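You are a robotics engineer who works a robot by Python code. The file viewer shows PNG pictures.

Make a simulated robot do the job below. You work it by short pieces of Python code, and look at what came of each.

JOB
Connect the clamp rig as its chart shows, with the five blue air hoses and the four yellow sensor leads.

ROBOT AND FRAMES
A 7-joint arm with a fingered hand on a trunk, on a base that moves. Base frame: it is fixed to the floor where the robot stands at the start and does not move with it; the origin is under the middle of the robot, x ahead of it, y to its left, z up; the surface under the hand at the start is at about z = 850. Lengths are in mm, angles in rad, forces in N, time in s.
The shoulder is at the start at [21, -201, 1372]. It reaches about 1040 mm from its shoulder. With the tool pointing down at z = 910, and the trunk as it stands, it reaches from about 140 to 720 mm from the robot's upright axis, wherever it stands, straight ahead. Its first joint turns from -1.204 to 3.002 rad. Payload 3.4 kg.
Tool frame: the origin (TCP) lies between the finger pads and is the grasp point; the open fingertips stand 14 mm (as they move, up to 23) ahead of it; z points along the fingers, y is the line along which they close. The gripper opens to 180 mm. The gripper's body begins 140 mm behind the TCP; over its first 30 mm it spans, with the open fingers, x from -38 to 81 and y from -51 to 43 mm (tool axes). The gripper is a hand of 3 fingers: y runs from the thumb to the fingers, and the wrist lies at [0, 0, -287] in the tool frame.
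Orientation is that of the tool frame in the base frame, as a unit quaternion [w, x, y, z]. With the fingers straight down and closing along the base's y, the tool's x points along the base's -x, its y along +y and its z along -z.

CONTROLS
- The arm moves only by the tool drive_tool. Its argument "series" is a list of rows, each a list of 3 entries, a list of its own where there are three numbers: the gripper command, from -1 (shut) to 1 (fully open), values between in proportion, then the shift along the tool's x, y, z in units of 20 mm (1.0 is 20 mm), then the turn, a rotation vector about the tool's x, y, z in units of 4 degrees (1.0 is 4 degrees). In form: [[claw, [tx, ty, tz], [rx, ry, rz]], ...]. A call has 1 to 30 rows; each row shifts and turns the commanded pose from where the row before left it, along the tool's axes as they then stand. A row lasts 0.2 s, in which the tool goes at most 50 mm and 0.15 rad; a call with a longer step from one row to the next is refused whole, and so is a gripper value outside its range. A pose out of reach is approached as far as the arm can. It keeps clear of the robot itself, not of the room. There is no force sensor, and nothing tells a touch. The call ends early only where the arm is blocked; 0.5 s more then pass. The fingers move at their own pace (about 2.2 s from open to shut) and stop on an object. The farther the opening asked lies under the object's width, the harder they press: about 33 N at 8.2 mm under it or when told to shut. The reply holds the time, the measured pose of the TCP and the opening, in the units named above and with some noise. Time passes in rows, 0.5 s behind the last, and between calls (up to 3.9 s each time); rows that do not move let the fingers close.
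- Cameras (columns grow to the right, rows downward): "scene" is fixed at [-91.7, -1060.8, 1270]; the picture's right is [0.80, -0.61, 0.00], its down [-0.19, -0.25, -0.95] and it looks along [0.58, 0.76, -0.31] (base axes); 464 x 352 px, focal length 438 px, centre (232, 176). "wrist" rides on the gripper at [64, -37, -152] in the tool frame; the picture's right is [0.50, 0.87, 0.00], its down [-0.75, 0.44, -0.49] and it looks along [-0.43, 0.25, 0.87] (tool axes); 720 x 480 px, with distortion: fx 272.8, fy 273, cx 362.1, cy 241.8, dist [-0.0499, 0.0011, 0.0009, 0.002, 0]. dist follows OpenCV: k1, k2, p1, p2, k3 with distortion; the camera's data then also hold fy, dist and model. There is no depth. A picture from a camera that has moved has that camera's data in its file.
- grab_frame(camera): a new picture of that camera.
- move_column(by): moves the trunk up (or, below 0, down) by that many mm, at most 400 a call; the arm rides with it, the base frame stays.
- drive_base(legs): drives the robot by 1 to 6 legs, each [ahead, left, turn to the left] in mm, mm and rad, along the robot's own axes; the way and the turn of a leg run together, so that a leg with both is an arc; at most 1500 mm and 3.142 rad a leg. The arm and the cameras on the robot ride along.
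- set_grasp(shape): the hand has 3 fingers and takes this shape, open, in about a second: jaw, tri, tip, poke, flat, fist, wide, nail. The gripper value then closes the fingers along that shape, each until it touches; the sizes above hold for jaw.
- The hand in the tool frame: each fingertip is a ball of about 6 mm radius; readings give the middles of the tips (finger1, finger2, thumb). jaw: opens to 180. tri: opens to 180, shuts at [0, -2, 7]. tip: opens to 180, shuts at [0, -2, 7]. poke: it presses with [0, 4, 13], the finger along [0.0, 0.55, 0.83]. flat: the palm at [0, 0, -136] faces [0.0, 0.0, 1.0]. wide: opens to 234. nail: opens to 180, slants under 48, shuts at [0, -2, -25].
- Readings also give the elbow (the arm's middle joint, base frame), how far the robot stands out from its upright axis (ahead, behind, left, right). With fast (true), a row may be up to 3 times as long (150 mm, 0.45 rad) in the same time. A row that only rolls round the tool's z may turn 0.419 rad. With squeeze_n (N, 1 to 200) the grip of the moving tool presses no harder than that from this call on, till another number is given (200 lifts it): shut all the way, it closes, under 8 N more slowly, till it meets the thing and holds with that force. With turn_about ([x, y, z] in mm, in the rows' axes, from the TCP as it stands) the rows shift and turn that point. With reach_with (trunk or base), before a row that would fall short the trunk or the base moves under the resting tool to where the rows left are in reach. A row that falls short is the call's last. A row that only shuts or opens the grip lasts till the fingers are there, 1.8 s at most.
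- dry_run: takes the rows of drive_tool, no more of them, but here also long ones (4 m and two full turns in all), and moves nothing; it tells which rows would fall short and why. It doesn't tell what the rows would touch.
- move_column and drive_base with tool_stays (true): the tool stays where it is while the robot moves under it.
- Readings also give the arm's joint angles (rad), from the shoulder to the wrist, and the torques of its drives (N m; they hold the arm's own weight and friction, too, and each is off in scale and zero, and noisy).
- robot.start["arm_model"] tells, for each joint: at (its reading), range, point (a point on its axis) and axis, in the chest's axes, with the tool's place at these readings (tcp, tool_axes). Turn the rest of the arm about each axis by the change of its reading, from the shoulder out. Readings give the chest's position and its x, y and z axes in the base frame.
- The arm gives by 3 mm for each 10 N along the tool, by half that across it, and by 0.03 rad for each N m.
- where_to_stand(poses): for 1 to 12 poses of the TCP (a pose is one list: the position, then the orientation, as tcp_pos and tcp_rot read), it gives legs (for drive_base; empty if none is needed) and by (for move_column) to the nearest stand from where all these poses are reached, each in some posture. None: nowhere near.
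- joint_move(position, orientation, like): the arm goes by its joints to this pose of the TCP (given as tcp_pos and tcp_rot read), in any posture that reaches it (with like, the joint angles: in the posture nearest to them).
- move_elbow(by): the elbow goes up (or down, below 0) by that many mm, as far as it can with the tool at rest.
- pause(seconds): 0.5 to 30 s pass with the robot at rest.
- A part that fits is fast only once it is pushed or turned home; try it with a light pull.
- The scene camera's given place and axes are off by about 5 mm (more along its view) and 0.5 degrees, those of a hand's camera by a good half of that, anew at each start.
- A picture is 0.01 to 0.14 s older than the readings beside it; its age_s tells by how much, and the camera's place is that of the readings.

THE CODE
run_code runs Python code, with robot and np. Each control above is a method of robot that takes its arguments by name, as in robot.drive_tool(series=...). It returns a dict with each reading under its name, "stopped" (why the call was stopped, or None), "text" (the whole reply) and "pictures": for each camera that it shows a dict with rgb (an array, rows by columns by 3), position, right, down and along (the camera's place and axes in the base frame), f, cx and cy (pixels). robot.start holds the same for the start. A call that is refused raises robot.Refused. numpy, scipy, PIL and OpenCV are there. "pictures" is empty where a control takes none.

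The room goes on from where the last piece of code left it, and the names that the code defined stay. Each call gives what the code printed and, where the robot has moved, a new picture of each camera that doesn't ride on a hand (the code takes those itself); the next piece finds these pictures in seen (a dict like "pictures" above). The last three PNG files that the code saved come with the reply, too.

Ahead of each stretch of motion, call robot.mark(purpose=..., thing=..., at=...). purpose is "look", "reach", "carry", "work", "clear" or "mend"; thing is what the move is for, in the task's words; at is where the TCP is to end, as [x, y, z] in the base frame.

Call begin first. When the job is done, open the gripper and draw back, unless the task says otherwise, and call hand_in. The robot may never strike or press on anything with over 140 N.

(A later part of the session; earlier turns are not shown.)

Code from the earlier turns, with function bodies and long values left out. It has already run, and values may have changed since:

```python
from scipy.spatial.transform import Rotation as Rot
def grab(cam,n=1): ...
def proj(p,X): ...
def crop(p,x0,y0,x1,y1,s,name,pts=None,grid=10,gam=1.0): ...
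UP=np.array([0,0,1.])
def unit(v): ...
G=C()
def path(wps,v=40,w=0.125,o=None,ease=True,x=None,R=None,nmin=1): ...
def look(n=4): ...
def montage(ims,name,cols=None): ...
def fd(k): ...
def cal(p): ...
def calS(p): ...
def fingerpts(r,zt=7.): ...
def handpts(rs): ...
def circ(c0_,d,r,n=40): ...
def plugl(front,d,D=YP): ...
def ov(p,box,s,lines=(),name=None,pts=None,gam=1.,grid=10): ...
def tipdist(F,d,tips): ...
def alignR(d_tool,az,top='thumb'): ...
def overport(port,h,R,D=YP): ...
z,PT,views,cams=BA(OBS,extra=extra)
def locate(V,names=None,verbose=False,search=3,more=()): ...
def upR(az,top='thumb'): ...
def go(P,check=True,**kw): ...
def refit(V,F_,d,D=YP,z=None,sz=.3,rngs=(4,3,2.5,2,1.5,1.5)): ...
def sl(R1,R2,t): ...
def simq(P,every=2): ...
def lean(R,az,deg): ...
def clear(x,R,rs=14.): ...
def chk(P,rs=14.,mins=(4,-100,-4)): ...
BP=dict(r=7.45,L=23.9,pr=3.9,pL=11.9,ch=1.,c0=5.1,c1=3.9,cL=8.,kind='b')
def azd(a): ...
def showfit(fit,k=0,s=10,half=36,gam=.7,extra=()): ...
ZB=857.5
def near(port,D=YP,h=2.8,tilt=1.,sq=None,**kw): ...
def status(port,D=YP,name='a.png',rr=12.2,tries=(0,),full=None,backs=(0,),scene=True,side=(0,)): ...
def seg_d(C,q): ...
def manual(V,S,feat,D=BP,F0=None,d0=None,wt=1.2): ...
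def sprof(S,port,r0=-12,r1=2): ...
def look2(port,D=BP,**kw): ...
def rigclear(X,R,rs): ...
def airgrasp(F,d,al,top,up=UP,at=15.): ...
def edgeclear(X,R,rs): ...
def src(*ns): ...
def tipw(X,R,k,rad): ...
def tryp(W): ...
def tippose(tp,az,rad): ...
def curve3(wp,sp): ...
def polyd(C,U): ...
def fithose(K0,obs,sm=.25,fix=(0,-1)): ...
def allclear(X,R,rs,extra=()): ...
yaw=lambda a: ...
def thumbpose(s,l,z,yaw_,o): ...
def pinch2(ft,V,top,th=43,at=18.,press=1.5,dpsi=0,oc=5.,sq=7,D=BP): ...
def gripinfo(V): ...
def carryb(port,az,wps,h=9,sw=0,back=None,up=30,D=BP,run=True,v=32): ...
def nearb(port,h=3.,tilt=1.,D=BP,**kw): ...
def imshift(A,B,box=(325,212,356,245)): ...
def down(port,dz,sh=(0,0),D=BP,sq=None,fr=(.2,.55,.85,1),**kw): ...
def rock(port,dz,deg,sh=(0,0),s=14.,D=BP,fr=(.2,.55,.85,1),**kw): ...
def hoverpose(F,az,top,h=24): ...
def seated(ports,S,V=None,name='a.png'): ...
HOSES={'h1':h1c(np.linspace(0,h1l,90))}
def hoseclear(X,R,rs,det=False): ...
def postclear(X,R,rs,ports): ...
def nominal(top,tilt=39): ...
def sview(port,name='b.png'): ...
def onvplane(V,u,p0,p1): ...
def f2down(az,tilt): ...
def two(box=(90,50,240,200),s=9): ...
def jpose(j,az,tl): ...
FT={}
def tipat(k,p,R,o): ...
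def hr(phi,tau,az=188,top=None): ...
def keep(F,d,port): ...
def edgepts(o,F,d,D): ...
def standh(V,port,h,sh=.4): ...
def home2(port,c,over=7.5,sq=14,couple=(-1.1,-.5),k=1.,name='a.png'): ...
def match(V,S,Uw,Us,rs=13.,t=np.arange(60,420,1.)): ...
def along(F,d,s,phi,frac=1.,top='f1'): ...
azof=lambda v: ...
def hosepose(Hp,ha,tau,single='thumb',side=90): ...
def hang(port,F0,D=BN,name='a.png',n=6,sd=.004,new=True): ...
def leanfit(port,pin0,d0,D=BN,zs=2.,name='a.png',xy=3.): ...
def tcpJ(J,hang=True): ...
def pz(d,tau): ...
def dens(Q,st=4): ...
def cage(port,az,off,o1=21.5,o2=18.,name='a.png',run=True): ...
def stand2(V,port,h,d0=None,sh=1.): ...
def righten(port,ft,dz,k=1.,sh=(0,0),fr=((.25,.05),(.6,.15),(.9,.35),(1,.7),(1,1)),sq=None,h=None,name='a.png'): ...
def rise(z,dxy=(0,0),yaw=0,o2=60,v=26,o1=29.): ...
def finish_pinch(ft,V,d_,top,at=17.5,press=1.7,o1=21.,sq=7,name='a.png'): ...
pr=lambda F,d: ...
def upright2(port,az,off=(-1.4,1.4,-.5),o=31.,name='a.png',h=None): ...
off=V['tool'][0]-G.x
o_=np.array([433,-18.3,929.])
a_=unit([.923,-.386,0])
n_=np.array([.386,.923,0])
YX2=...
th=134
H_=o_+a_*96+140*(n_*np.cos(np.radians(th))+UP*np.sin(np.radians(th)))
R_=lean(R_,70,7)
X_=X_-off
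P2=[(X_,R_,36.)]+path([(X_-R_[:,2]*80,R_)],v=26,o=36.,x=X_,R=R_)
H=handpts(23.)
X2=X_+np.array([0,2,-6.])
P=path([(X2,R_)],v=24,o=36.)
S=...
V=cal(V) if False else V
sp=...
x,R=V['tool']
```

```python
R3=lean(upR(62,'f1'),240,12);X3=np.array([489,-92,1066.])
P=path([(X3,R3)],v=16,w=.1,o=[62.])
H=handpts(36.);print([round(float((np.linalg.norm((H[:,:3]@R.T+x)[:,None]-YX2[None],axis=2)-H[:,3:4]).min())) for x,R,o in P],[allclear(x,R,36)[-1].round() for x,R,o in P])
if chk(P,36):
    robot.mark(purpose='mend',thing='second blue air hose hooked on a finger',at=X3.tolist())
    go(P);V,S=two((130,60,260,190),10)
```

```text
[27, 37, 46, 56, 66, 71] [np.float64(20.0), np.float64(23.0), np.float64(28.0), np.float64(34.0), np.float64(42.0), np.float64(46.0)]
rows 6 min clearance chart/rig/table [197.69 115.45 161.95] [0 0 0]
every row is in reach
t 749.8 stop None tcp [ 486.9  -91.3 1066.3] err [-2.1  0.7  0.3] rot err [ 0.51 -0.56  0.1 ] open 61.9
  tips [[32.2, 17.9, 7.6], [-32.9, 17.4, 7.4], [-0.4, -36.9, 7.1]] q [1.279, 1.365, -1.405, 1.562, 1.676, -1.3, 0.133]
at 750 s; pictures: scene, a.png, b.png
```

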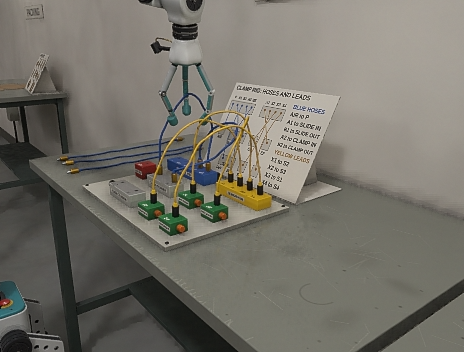

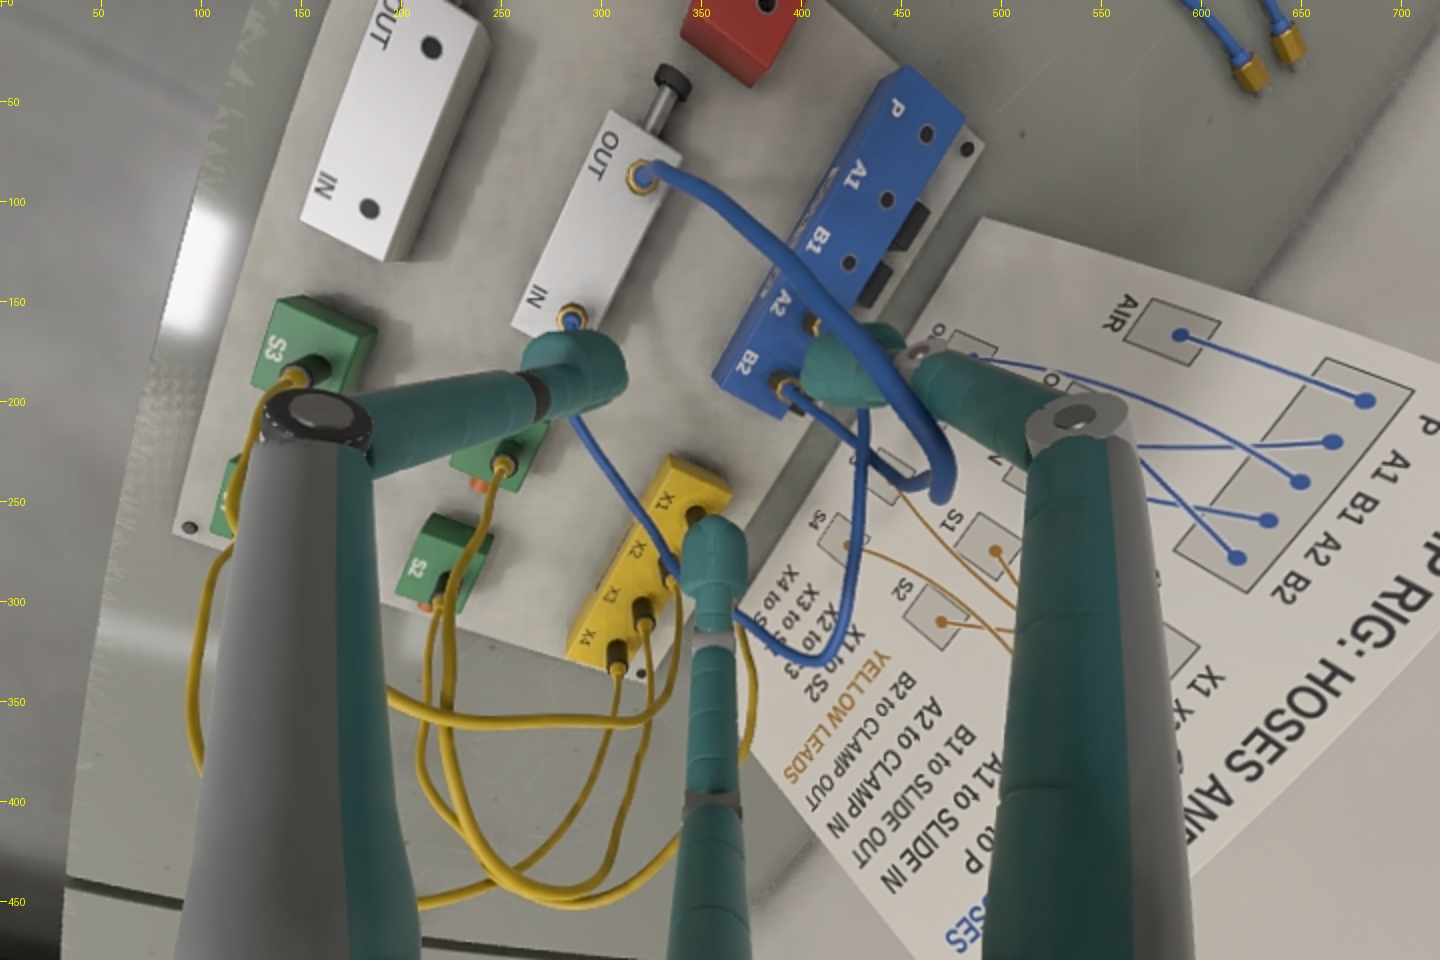

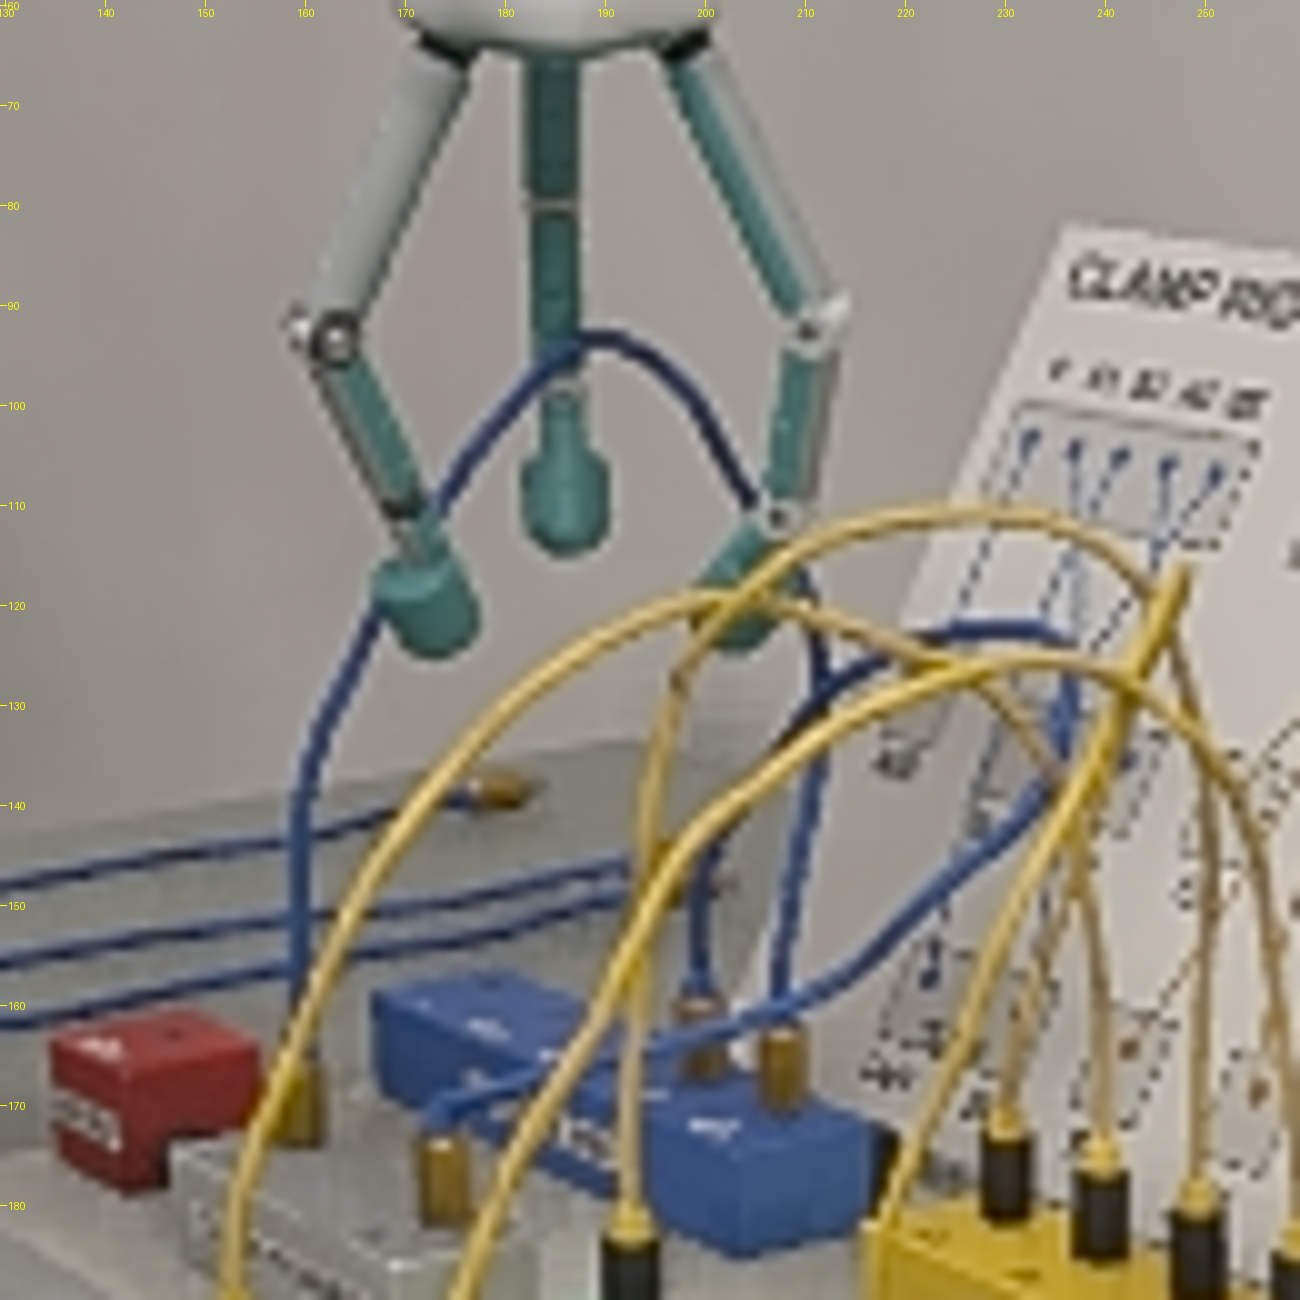

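```python
V=locate(V)
sp=[(159.3,160),(159.2,147),(160.3,137),(163,130),(167.5,121),(174,108.5),(180,100.5),(185,95),(189,93.2),(193,94.3),(198,98.5),(204.5,109.5),(209.5,117),(211.5,126),(211,138),(209,150),(207.5,159)]
match(V,S,[(355,100),(390,132),(420,163),(445,190),(463,215),(472,235),(470,247),(455,243),(440,232),(415,210)],sp,37.)
x,R=V['tool'];print(x,[(x+R@(fd(k)*fingerpts(37.)[i][0]+[0,0,fingerpts(37.)[i][1]])).round() for k in('f1',) for i in(1,2,3)])
```

```text
locate ['SI', 'A2', 'B1', 'A1', 'P', 'SO'] rms px 0.68 tool-cmd [-2.9   1.39  1.35] [ 0.52 -0.53  0.09]
(355, 100) [([454.0, -29.0, 1034.0], 55.9)]
(390, 132) [([474.0, -38.0, 1073.0], 26.0)]
(420, 163) [([489.0, -45.0, 1094.0], 10.1)]
(445, 190) [([501.0, -50.0, 1108.0], 1.0), ([589.0, -38.0, 960.0], 130.6)]
(463, 215) [([511.0, -55.0, 1116.0], 0.3), ([587.0, -52.0, 1013.0], 91.3)]
(472, 235) [([525.0, -60.0, 1112.0], 11.6), ([552.0, -61.0, 1080.0], 36.7)]
(470, 247) [([537.0, -66.0, 1103.0], 24.3)]
(455, 243) [([517.0, -67.0, 1115.0], 14.0), ([553.0, -72.0, 1070.0], 41.5)]
(440, 232) [([505.0, -66.0, 1118.0], 12.3), ([572.0, -74.0, 1021.0], 75.7)]
(415, 210) [([492.0, -64.0, 1111.0], 17.0), ([567.0, -72.0, 970.0], 107.1)]
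[ 486.1   -90.61 1067.35] [array([ 508.,  -46., 1156.]), array([ 510.,  -44., 1104.]), array([ 504.,  -57., 1069.])]
at 750 s; pictures: none, as the robot has not moved
```

```python
R4=lean(upR(62,'f1'),240,20);X4=np.array([492,-86,1080.])
P=path([(X4,R4),(X4+[3,6,60],R4)],v=16,w=.08,o=[78.,80.])
H=handpts(46.);print([round(float((np.linalg.norm((H[:,:3]@R.T+x)[:,None]-YX2[None],axis=2)-H[:,3:4]).min())) for x,R,o in P],[allclear(x,R,46)[-1].round() for x,R,o in P])
print([(X4+R4@(fd('f1')*fingerpts(46.)[i][0]+[0,0,fingerpts(46.)[i][1]])).round() for i in(1,2,3)])
if chk(P,46):
    robot.mark(purpose='clear',thing='second blue air hose',at=P[-1][0].tolist())
    go(P);V,S=two((130,60,260,190),10)
```

```text
[69, 73, 79, 87, 97, 109, 115] [np.float64(41.0), np.float64(45.0), np.float64(51.0), np.float64(61.0), np.float64(71.0), np.float64(79.0), np.float64(85.0)]
[array([ 510.,  -50., 1177.]), array([ 517.,  -39., 1127.]), array([ 513.,  -46., 1089.])]
rows 7 min clearance chart/rig/table [205.34 152.74 199.24] [0 0 0]
every row is in reach
t 751.8 stop None tcp [ 489.8  -81.  1137.9] err [-5.2 -1.  -2.1] rot err [ 0.52 -0.4   0.21] open 78.3
  tips [[38.3, 22.7, 7.2], [-39.1, 23.3, 7.7], [0.0, -44.6, 7.3]] q [1.332, 1.414, -1.3, 1.562, 1.81, -1.379, 0.091]
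at 752 s; pictures: scene, a.png, b.png
```

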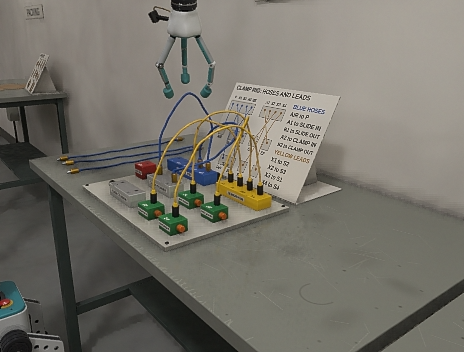

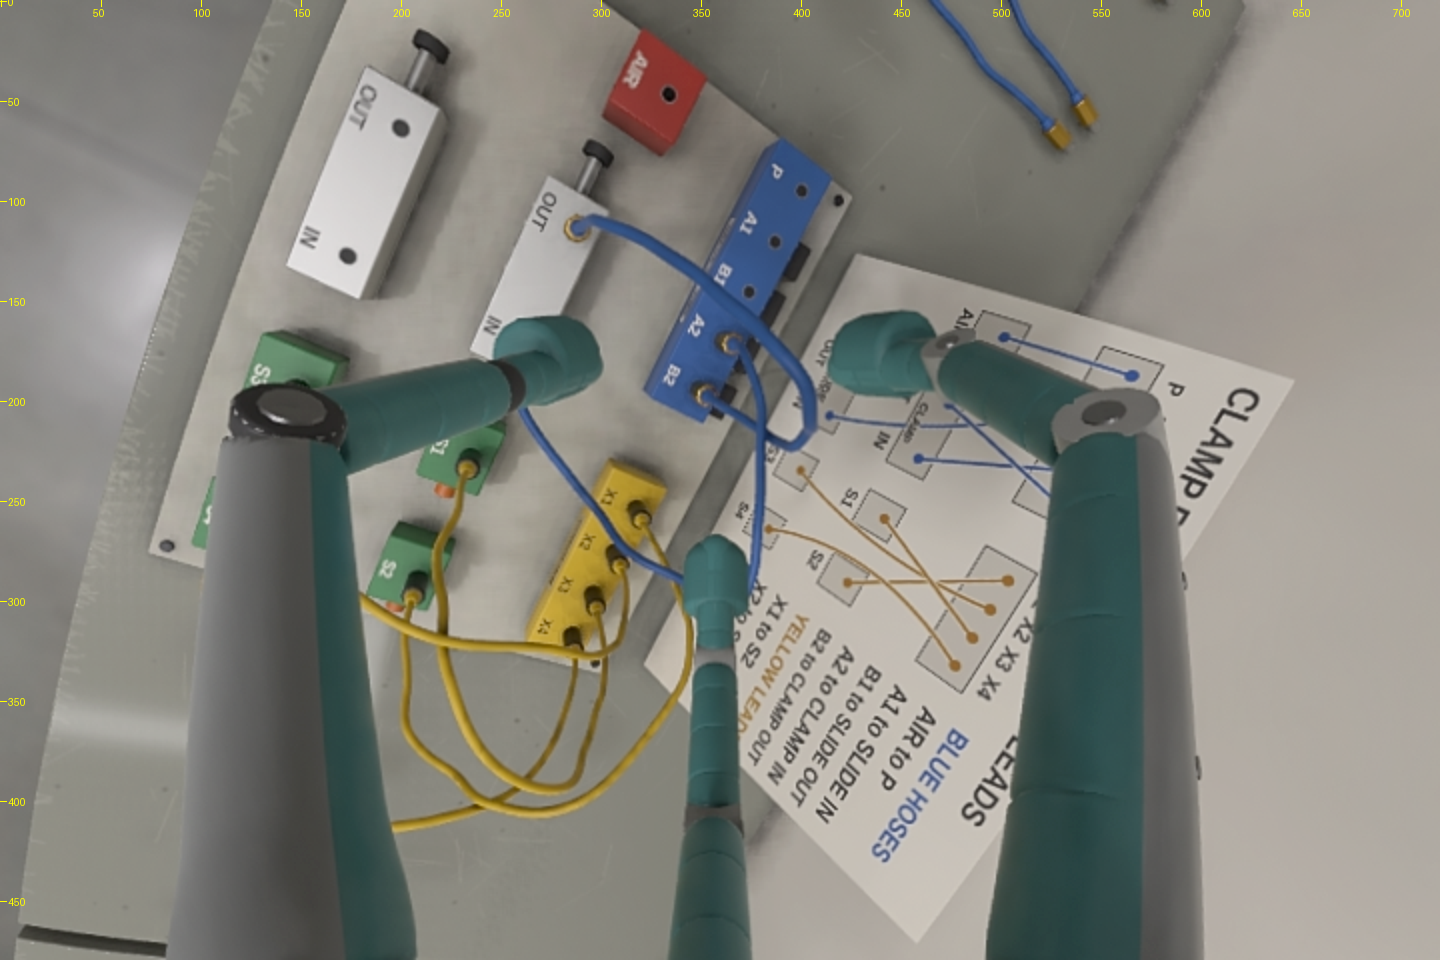

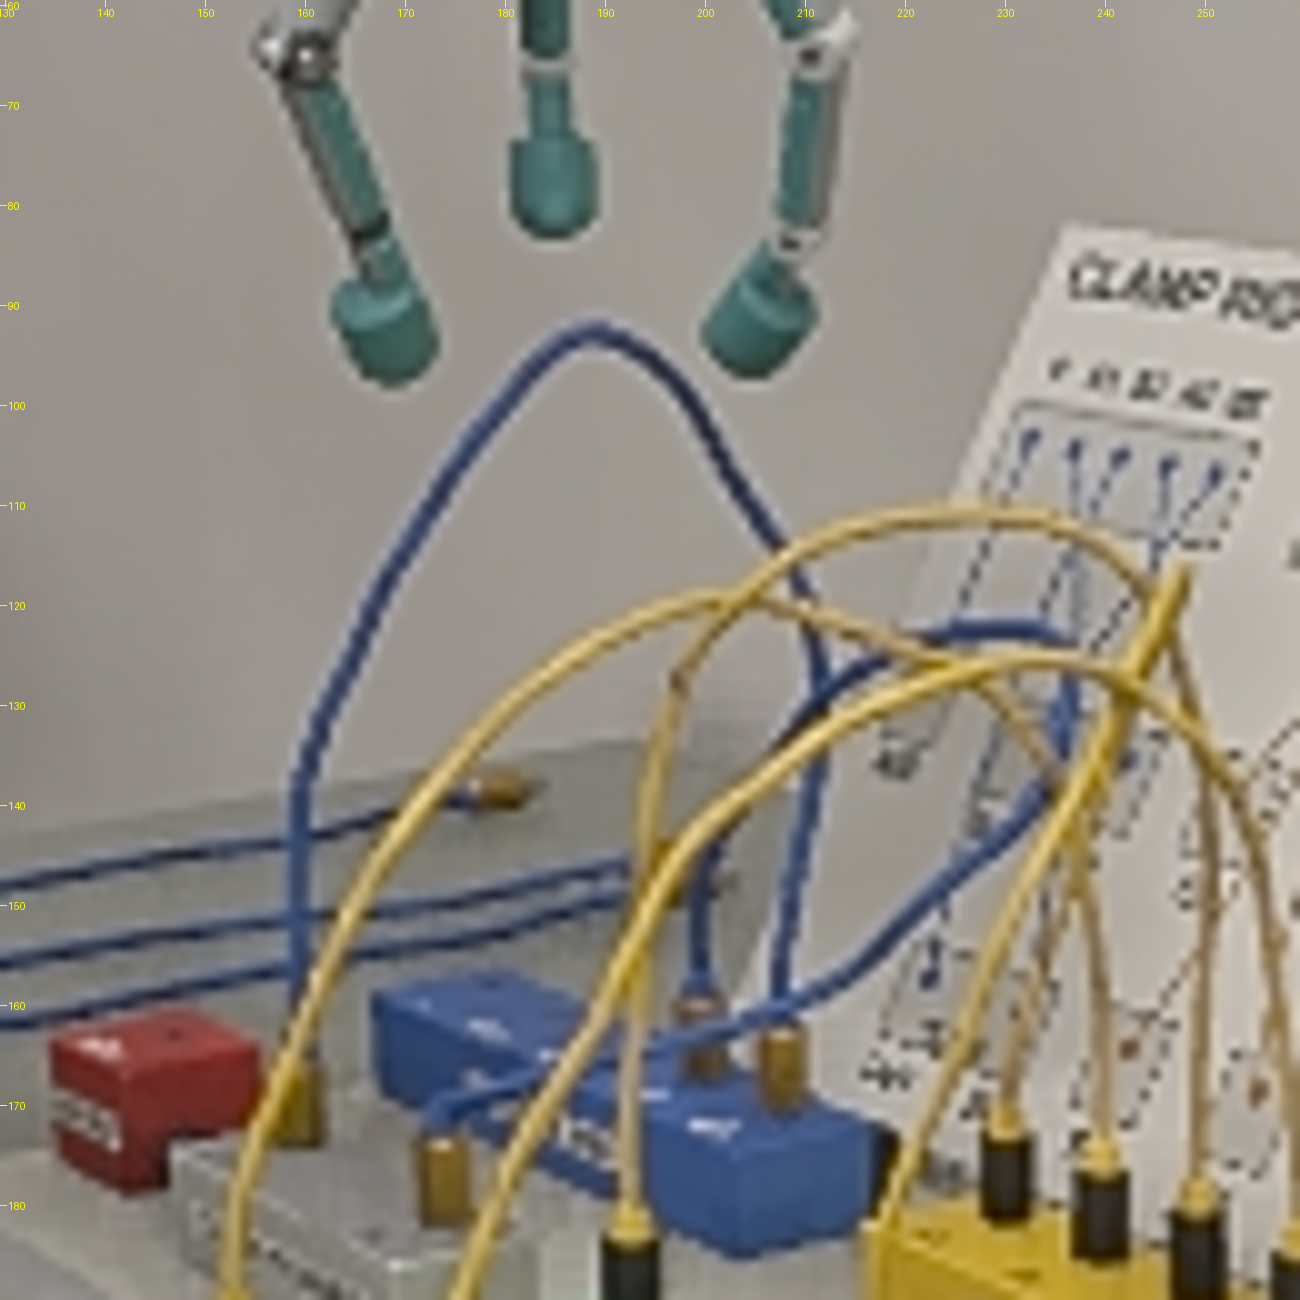

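```python
V=locate(V)
sp=[(159.3,160),(159.2,147),(159.6,137),(163,128),(167.5,119),(174,108.5),(180,100),(185,94.5),(189,92.6),(193,94),(198,98),(204.5,109),(209.5,117),(211.5,126),(211,138),(209,150),(207.5,159)]
match(V,S,[(310,114),(335,126),(360,144),(385,168),(400,188),(405,205),(398,222),(385,218),(368,207)],sp,46.)
sp1=[(199.3,158),(199.3,149),(202,142),(207,135),(212,128.5),(218,125),(226,122.3),(233,122.3),(236.5,125),(236,132),(233.5,139),(224,148),(215,156),(207,160),(195,165),(183,168.5),(174,171)]
match(V,S,[(376,183),(381,205),(380,240),(379,270),(376,292),(338,288),(315,279),(295,252),(275,226),(262,207)],sp1,46.)
print(FT.keys(),FT['h3n']['F'],FT['h3n']['d']); print(G.last['joint angles'])
```

```text
locate ['SI', 'B1', 'A1', 'P', 'SO', 'AIR'] rms px 0.09 tool-cmd [-4.96 -0.61  0.23] [ 0.48 -0.56 -0.04]
(310, 114) [([448.0, -23.0, 1023.0], 107.2)]
(335, 126) [([467.0, -25.0, 1054.0], 81.7)]
(360, 144) [([486.0, -31.0, 1081.0], 64.4)]
(385, 168) [([504.0, -40.0, 1106.0], 35.7)]
(400, 188) [([517.0, -47.0, 1116.0], 25.4), ([596.0, -31.0, 963.0], 191.2)]
(405, 205) [([531.0, -55.0, 1110.0], 37.0), ([588.0, -49.0, 1010.0], 142.9)]
(398, 222) [([569.0, -70.0, 1049.0], 94.8)]
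(385, 218) [([519.0, -71.0, 1114.0], 37.5), ([572.0, -74.0, 1013.0], 123.6)]
(368, 207) [([501.0, -70.0, 1119.0], 34.7), ([566.0, -73.0, 968.0], 161.8)]
(376, 183) [([559.0, -42.0, 971.0], 168.5), ([581.0, -38.0, 917.0], 223.3)]
(381, 205) [([566.0, -63.0, 999.0], 137.3), ([597.0, -62.0, 935.0], 205.1)]
(380, 240) [([573.0, -97.0, 1028.0], 105.6), ([604.0, -104.0, 971.0], 169.2)]
(379, 270) [([583.0, -126.0, 1041.0], 99.1), ([607.0, -135.0, 1003.0], 144.7)]
(376, 292) [([594.0, -151.0, 1041.0], 111.3), ([599.0, -154.0, 1034.0], 120.2)]
(338, 288) [([546.0, -160.0, 1048.0], 85.2), ([568.0, -176.0, 1004.0], 135.7)]
(315, 279) [([522.0, -162.0, 1041.0], 87.2), ([541.0, -181.0, 990.0], 143.4)]
(295, 252) [([497.0, -152.0, 1012.0], 111.2), ([510.0, -166.0, 964.0], 160.4)]
(275, 226) [([476.0, -149.0, 949.0], 174.9)]
(262, 207) [([453.0, -136.0, 941.0], 183.3)]
dict_keys(['h1n', 'h1f', 'h3n', 'h4n', 'h5n', 'h3f', 'h4f', 'h2f']) [276.22 277.99 857.48] [-1.   -0.   -0.02]
[1.332, 1.414, -1.3, 1.562, 1.81, -1.379, 0.091]
at 752 s; pictures: none, as the robot has not moved
```

```python
HOSES['h2']=dens([(433,-18,929),(440,-20,975),(448,-23,1023),(467,-25,1054),(486,-31,1081),(504,-40,1106),(517,-47,1116),(531,-55,1110),(552,-63,1080),(569,-70,1049),(572,-74,1013),(566,-73,968),(559.5,-71,929)])
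HOSES['h1']=dens([(435,-99,929),(453,-136,941),(476,-149,949),(510,-166,964),(541,-181,990),(568,-176,1004),(590,-165,1028),(594,-151,1041),(583,-126,1041),(573,-97,1028),(566,-63,999),(559,-42,971),(558.75,-31,929)])
Xh,Rh=hoverpose(FT['h3n']['F'],180,'thumb');print(Xh,Rh@fd('thumb'),Rh[:,2],G.R@fd('thumb'),np.degrees(Rot.from_matrix(G.R.T@Rh).magnitude()))
R1=sl(G.R,upR(120,'thumb'),.35)
P=path([((478,-55,1172),sl(G.R,Rh,.12)),((430,60,1150),sl(G.R,Rh,.4)),((350,215,1010),sl(G.R,Rh,.8)),(Xh,Rh)],v=38,w=.135,o=[70,50,30,26])
for x,R,o in P[:9]: print(x.round(),hoseclear(x,R,o/2+6))
ok=chk(P,20);simq(P,2)
```

```text
[294.69 277.99 889.76] [-0.68  0.    0.73] [-0.73  0.   -0.68] [-0.98 -0.01 -0.18] 59.70078337542849
[ 488.  -71. 1158.] {'h1': [155, 115, 166, 255, 308], 'h2': [42, 53, 67, 176, 205]}
[ 474.  -48. 1172.] {'h1': [178, 140, 191, 270, 329], 'h2': [62, 47, 81, 184, 222]}
[ 460.  -16. 1168.] {'h1': [194, 155, 208, 270, 339], 'h2': [79, 42, 92, 177, 227]}
[ 447.   19. 1161.] {'h1': [212, 172, 226, 272, 347], 'h2': [103, 55, 109, 170, 233]}
[ 433.   53. 1152.] {'h1': [230, 187, 244, 274, 354], 'h2': [128, 69, 130, 165, 239]}
[ 420.   82. 1141.] {'h1': [245, 200, 259, 276, 360], 'h2': [149, 87, 149, 163, 246]}
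[ 407.  110. 1123.] {'h1': [259, 211, 272, 275, 362], 'h2': [170, 105, 168, 162, 251]}
[ 394.  137. 1101.] {'h1': [273, 220, 285, 273, 363], 'h2': [190, 119, 186, 164, 256]}
[ 381.  162. 1076.] {'h1': [289, 226, 299, 271, 362], 'h2': [211, 133, 205, 169, 263]}
rows 16 min clearance chart/rig/table [235.72 127.12  20.77] [15 12 15]
every row is in reach
0 [ 1.37  1.38 -1.29  1.55  1.79 -1.48  0.13] 0.0 0.0 [  86. -115. 1420.] [ 452. -152. 1431.]
2 [ 1.42  1.32 -1.31  1.66  1.78 -1.65  0.33] 0.0 0.0 [ 107. -109. 1422.] [ 473.  -83. 1447.]
4 [ 1.44  1.24 -1.37  1.77  1.81 -1.73  0.54] 0.0 0.0 [ 136.  -97. 1417.] [ 491.   -0. 1428.]
6 [ 1.43  1.16 -1.44  1.84  1.84 -1.75  0.7 ] 0.0 0.0 [ 166.  -82. 1409.] [ 502.   68. 1391.]
8 [ 1.38  1.04 -1.52  1.84  1.86 -1.73  0.81] 0.0 0.0 [ 201.  -59. 1391.] [ 510.  132. 1331.]
10 [ 1.32  0.91 -1.61  1.79  1.87 -1.7   0.88] 0.0 0.0 [ 236.  -26. 1365.] [ 516.  188. 1259.]
12 [ 1.24  0.78 -1.67  1.7   1.88 -1.66  0.92] 0.0 0.0 [ 261.    9. 1334.] [ 514.  233. 1187.]
14 [ 1.15  0.65 -1.73  1.56  1.87 -1.63  0.9 ] 0.0 0.0 [ 277.   51. 1294.] [ 507.  270. 1107.]
15 [ 1.13  0.61 -1.75  1.52  1.88 -1.63  0.89] 0.0 0.0 [ 280.   63. 1283.] [ 505.  278. 1086.]
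at 752 s; pictures: scene
```

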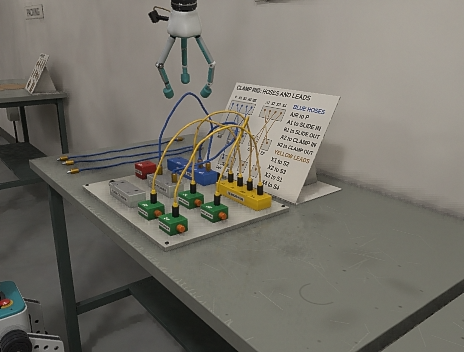

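```python
G.thing='third blue air hose';G.top='thumb'
robot.mark(purpose='reach',thing=G.thing,at=(Xh-UP*24).tolist())
go(P)
V=locate(cal(look(6)));G.V=V
ft=refit(V,FT['h3n']['F'],FT['h3n']['d'],BP,ZB)
montage([showfit(ft,s=8,half=45)],'a.png');crop(V,0,0,720,480,2,'b.png',grid=50,gam=.8)
```

```text
t 755.5 stop None tcp [292.9 278.2 887.8] err [-1.79  0.21 -1.96] rot err [ 0.33 -0.51 -0.05] open 26.5
  tips [[16.7, 9.6, 6.5], [-16.2, 10.1, 7.2], [-0.1, -20.6, 7.3]] q [1.054, 0.628, -1.644, 1.545, 1.808, -1.672, 0.925]
locate ['SO'] rms px 0.03 tool-cmd [-3.43 -0.28 -2.54] [ 0.27 -0.48 -0.14]
F [276.31 274.96 857.29] az -179.0 dz -0.03 sd [0.32 0.21 0.39 0.01 0.01] rms 0.43 [84]
at 756 s; pictures: scene, a.png, b.png
```

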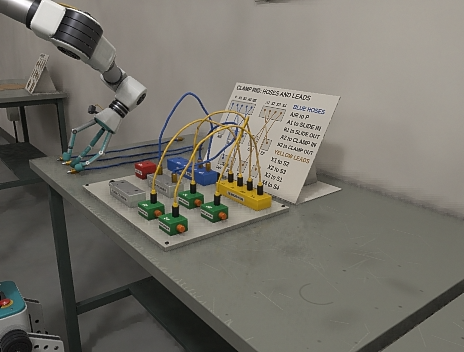

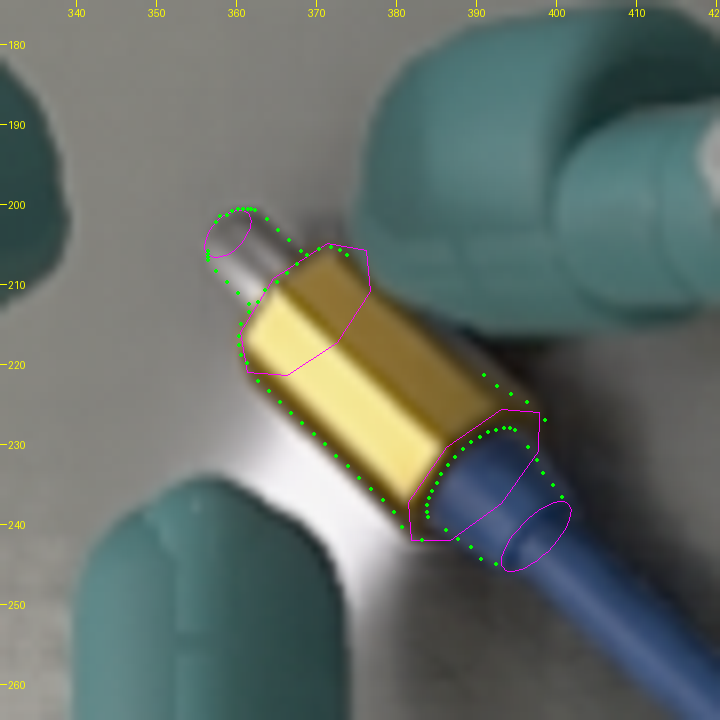

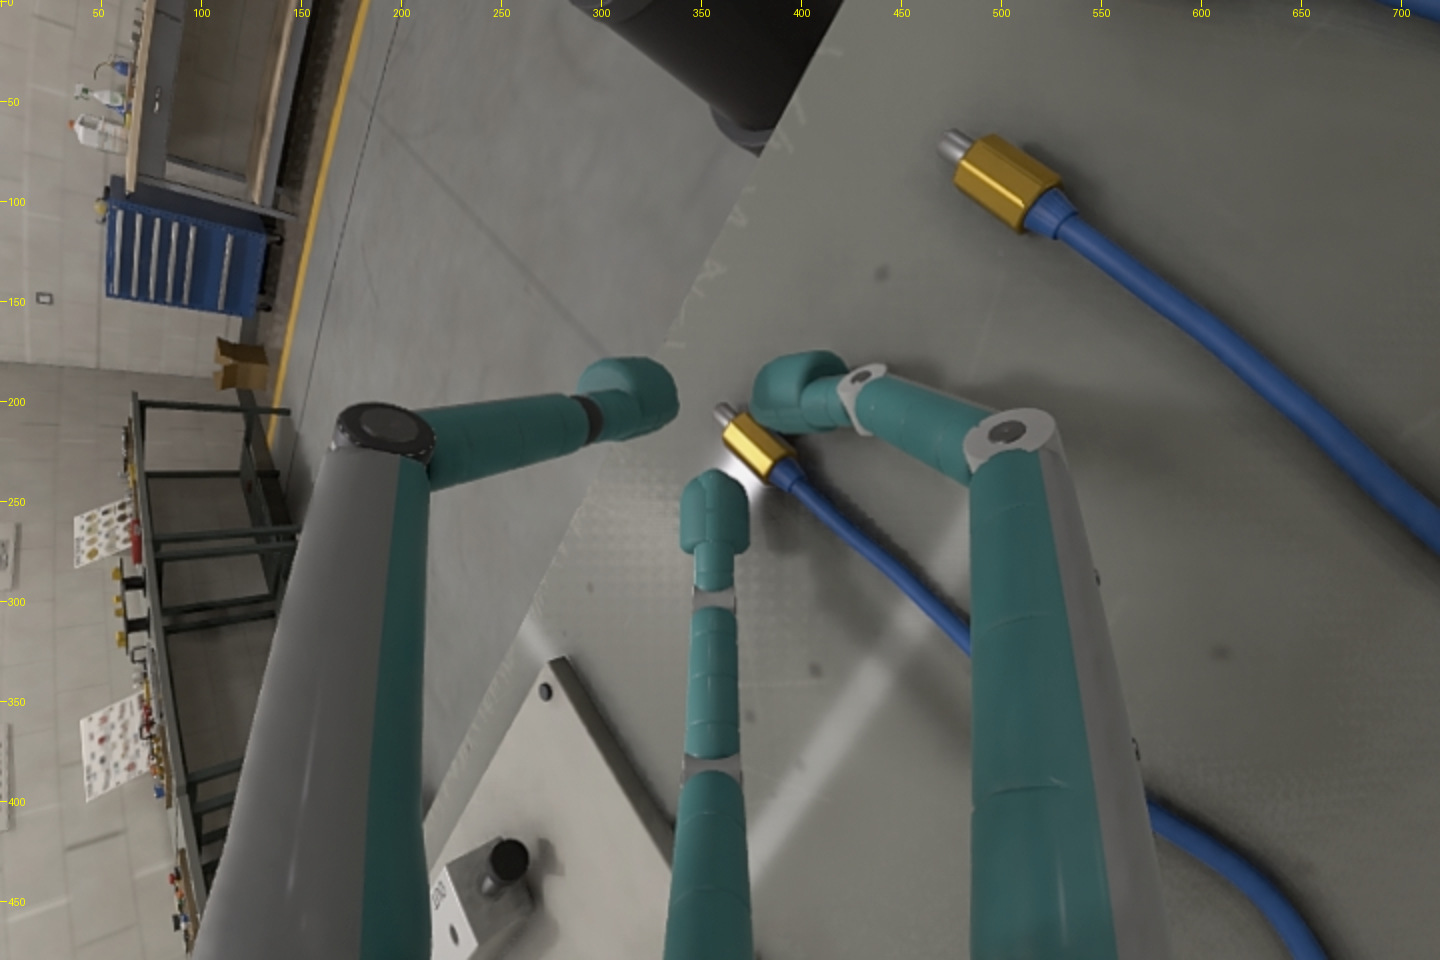

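```python
f2=refit(V,ft['F'],ft['d'],BP,ZB,sz=3.,rngs=(2.5,2,1.5,1.5))
f4=refit(V,FT['h4n']['F'],FT['h4n']['d'],BP,ZB)
f4b=refit(V,f4['F'],f4['d'],BP,ZB,sz=5.,rngs=(2.5,2,1.5,1.5))
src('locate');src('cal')
S=calS(grab('scene',32));x,R=V['tool'];u=proj(S,ft['F'])[0].round()
tips=[x+R@t for t in V['tips']]
montage([showfit(f4,s=6,half=55),ov(S,(u[0]-10,u[1]-22,u[0]+22,u[1]+10),22,plugl(ft['F'],ft['d'],BP)+[circ(t,unit(np.array(S['position'])-t),6.) for t in tips],gam=.8,grid=2)],'a.png')
```

```text
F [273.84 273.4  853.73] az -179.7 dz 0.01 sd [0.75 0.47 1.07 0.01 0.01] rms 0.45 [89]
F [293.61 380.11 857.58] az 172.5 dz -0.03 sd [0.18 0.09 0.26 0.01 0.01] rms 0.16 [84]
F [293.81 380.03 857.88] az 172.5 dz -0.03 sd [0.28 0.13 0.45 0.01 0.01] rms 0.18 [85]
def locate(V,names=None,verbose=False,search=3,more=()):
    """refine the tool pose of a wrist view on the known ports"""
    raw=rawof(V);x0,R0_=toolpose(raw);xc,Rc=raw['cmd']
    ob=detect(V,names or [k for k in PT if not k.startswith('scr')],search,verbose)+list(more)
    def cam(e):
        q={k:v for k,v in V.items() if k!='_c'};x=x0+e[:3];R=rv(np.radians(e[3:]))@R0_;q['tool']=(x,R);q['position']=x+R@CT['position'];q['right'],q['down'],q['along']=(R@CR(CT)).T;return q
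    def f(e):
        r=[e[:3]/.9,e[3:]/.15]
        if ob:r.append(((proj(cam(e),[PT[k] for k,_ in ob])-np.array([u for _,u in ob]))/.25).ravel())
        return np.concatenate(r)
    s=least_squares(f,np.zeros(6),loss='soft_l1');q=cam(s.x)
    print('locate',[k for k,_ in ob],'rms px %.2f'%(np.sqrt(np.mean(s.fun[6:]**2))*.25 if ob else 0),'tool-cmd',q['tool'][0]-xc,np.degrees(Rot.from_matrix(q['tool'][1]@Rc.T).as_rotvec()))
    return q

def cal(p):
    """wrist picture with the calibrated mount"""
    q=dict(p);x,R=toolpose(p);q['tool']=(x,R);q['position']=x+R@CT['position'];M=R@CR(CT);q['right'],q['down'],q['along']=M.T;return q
at 756 s; pictures: a.png
```

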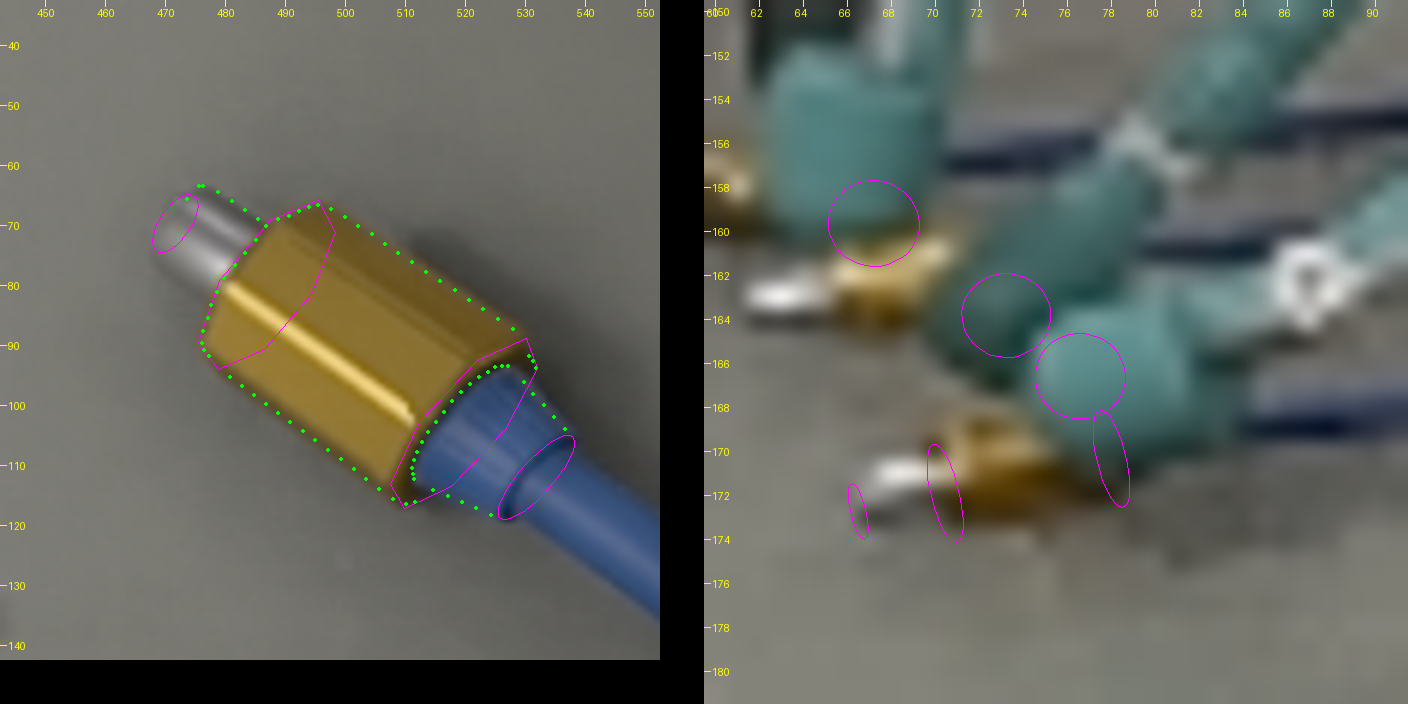

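```python
FT['h4n']=f4
ft['d']=azd(180.6)
V=pinch2(ft,V,'thumb',at=18.,press=1.7)
print(G.F,G.d,tipdist(G.F,G.d,V['tips']),np.linalg.norm(V['tips'][0]-V['tips'][1]))
showfit(G.ft,s=10,half=45).save('a.png')
```

```text
t 758.0 stop None tcp [295.5 275.6 866.8] err [-2.71  0.17 -1.09] rot err [ 0.38 -0.51 -0.14] open 18.0
  tips [[12.0, 4.9, 5.8], [-11.2, 3.2, 5.5], [-0.6, -9.2, 5.0]] q [1.03, 0.599, -1.649, 1.478, 1.785, -1.663, 0.88]
locate [] rms px 0.00 tool-cmd [-3.21  0.88  0.18] [ 0.3  -0.46 -0.08]
F [-1.21 -8.73 21.96] d [ 0.01 -0.73  0.69] tilt 46.7 rms 0.35 [35] [-20.87 -20.08 -11.29] [13.64 10.5  12.68]
tip radii [13.  11.6  9.2] plug at tip plane: along top -7.1 side -1.4
[-1.21 -8.73 21.96] [ 0.01 -0.73  0.69] (array([-20.87, -20.08, -11.29]), array([13.64, 10.5 , 12.68]), array([[13.42, -1.55, -1.85],
       [-9.79, -2.68, -2.69],
       [ 0.72, -8.68, -9.22]])) 23.26413548791358
at 758 s; pictures: scene, a.png
```

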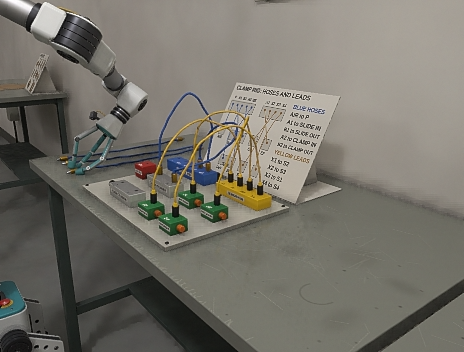

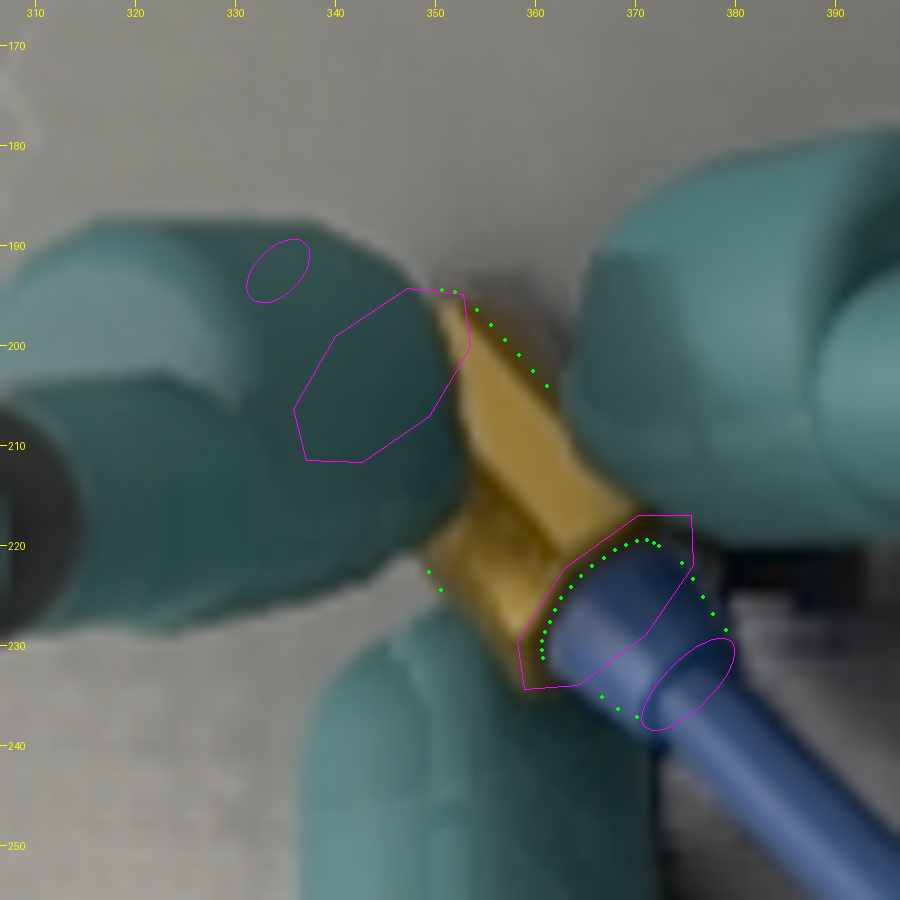

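```python
for az in(140,150,160,170):
    Ri=alignR(G.d,az,'thumb');Xi=overport(PT['B1'],-4,Ri,BP)
    print(az,hoseclear(Xi,Ri,12),postclear(Xi,Ri,12,['A2','B2','CO']),rigclear(Xi,Ri,12))
for az in(170,180,190,200):
    Ru=upR(az,'thumb');Xu=PT['B1']+UP*22
    print(az,hoseclear(Xu,Ru,21),postclear(Xu,Ru,21,['A2','B2','CO']),clear(Xu,Ru,21)[0])
carryb('B1',158,[((325,240,935),.12),((410,140,995),.5),((505,55,985),.9)],h=10,back=(.5,0),up=22,run=False)
for x,R,o in G.P[-8:]:print(x.round(),hoseclear(x,R,12)['h2'])
simq(G.P,2)
```

```text
140 {'h1': [41, 25, 44, 141, 195], 'h2': [81, 47, 84, 66, 157]} [21, 60, 83] [ 72.2   8.8 156.2  42.5  26.3]
150 {'h1': [42, 22, 43, 136, 192], 'h2': [82, 39, 78, 48, 139]} [19, 57, 74] [ 60.8   8.9 141.2  42.5  21.9]
160 {'h1': [43, 19, 41, 130, 188], 'h2': [83, 27, 60, 30, 119]} [18, 53, 57] [ 48.9   9.  128.1  42.5  23.7]
170 {'h1': [43, 14, 40, 123, 183], 'h2': [71, 14, 41, 11, 99]} [16, 50, 41] [ 37.9   9.1 118.1  42.5  32.4]
170 {'h1': [51, 4, 43, 62, 140], 'h2': [90, 17, 54, 19, 91]} [0, 30, 74] 78.9947911549013
180 {'h1': [53, 10, 40, 64, 138], 'h2': [92, 25, 50, 19, 84]} [6, 35, 71] 82.19213885620174
190 {'h1': [54, 16, 37, 67, 136], 'h2': [93, 35, 47, 19, 76]} [11, 42, 69] 80.47399286360917
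200 {'h1': [54, 22, 33, 68, 134], 'h2': [94, 45, 45, 19, 67]} [16, 49, 70] 75.7031977296219
rows 19 min clearance chart/rig/table [101.57  21.32   5.09] [18 18  0]
every row is in reach
[437. 114. 994.] [134, 91, 128, 145, 231]
[454.  99. 993.] [120, 76, 112, 135, 218]
[472.  84. 990.] [110, 61, 99, 123, 204]
[491.  68. 987.] [104, 46, 90, 109, 188]
[511.  50. 984.] [103, 30, 80, 90, 169]
[538.  24. 975.] [96, 20, 68, 58, 138]
[549.  14. 958.] [84, 21, 63, 42, 126]
[549.  14. 941.] [83, 26, 64, 36, 124]
0 [ 1.04  0.59 -1.66  1.45  1.8  -1.67  0.86] 0.0 0.0 [ 273.   73. 1261.] [ 510.  278. 1068.]
2 [ 1.08  0.6  -1.67  1.47  1.83 -1.69  0.86] 0.0 0.0 [ 278.   71. 1272.] [ 519.  278. 1085.]
4 [ 1.17  0.76 -1.68  1.7   1.77 -1.63  0.98] 0.0 0.0 [ 260.   21. 1311.] [ 499.  251. 1152.]
6 [ 1.24  0.93 -1.67  1.93  1.61 -1.55  1.1 ] 0.0 0.0 [ 224.  -29. 1348.] [ 468.  217. 1221.]
8 [ 1.28  1.08 -1.67  2.08  1.41 -1.48  1.17] 0.0 0.0 [ 185.  -63. 1371.] [ 439.  185. 1269.]
10 [ 1.25  1.19 -1.68  2.16  1.15 -1.38  1.26] 0.0 0.0 [ 149.  -84. 1376.] [ 407.  161. 1280.]
12 [ 1.17  1.26 -1.7   2.2   0.81 -1.25  1.4 ] 0.0 0.0 [ 120.  -96. 1372.] [ 375.  145. 1265.]
14 [ 1.05  1.29 -1.72  2.15  0.43 -1.12  1.6 ] 0.0 0.0 [ 101. -101. 1362.] [ 351.  131. 1230.]
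16 [ 0.96  1.27 -1.71  1.97  0.14 -0.97  1.78] 0.0 0.0 [ 101.  -97. 1346.] [ 358.  102. 1184.]
18 [ 0.87  1.21 -1.7   1.84 -0.01 -0.92  1.91] 0.0 0.0 [ 108.  -89. 1324.] [ 357.   97. 1137.]
at 758 s; pictures: scene
```

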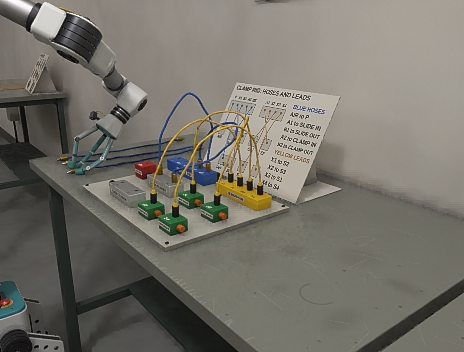

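```python
carryb('B1',157,[((325,240,935),.12),((410,140,995),.5),((505,58,985),.9)],h=10,back=(.5,0),up=22)
```

```text
rows 19 min clearance chart/rig/table [101.38  21.32   5.09] [18 18  0]
every row is in reach
t 762.4 stop None tcp [547.7  13.4 940.9] err [-1.72 -1.11  0.39] rot err [ 0.19 -0.46  0.05] open 15.9
  tips [[11.1, 5.1, 6.7], [-11.0, 5.0, 5.9], [0.6, -10.3, 6.1]] q [0.871, 1.201, -1.707, 1.848, -0.019, -0.955, 1.927]
locate ['A1', 'P', 'AIR'] rms px 0.08 tool-cmd [-3.    0.93  1.07] [ 0.2  -0.43 -0.22]
F [-1.74 -5.16 23.5 ] d [-0.02 -0.67  0.74] tilt 41.9 rms 0.37 [35, 49] [-19.58 -19.72  -9.55] [13.   10.48 15.6 ]
pin-port [ 1.06 -1.63 12.73] (wrist only [ 0.2  -0.72 14.34] ) dir [ 0.07 -0.06 -1.  ]
tip radii [12.2 12.1 10.3] plug at tip plane: along top -9.7 side -1.4
at 762 s; pictures: scene, a.png, b.png
```

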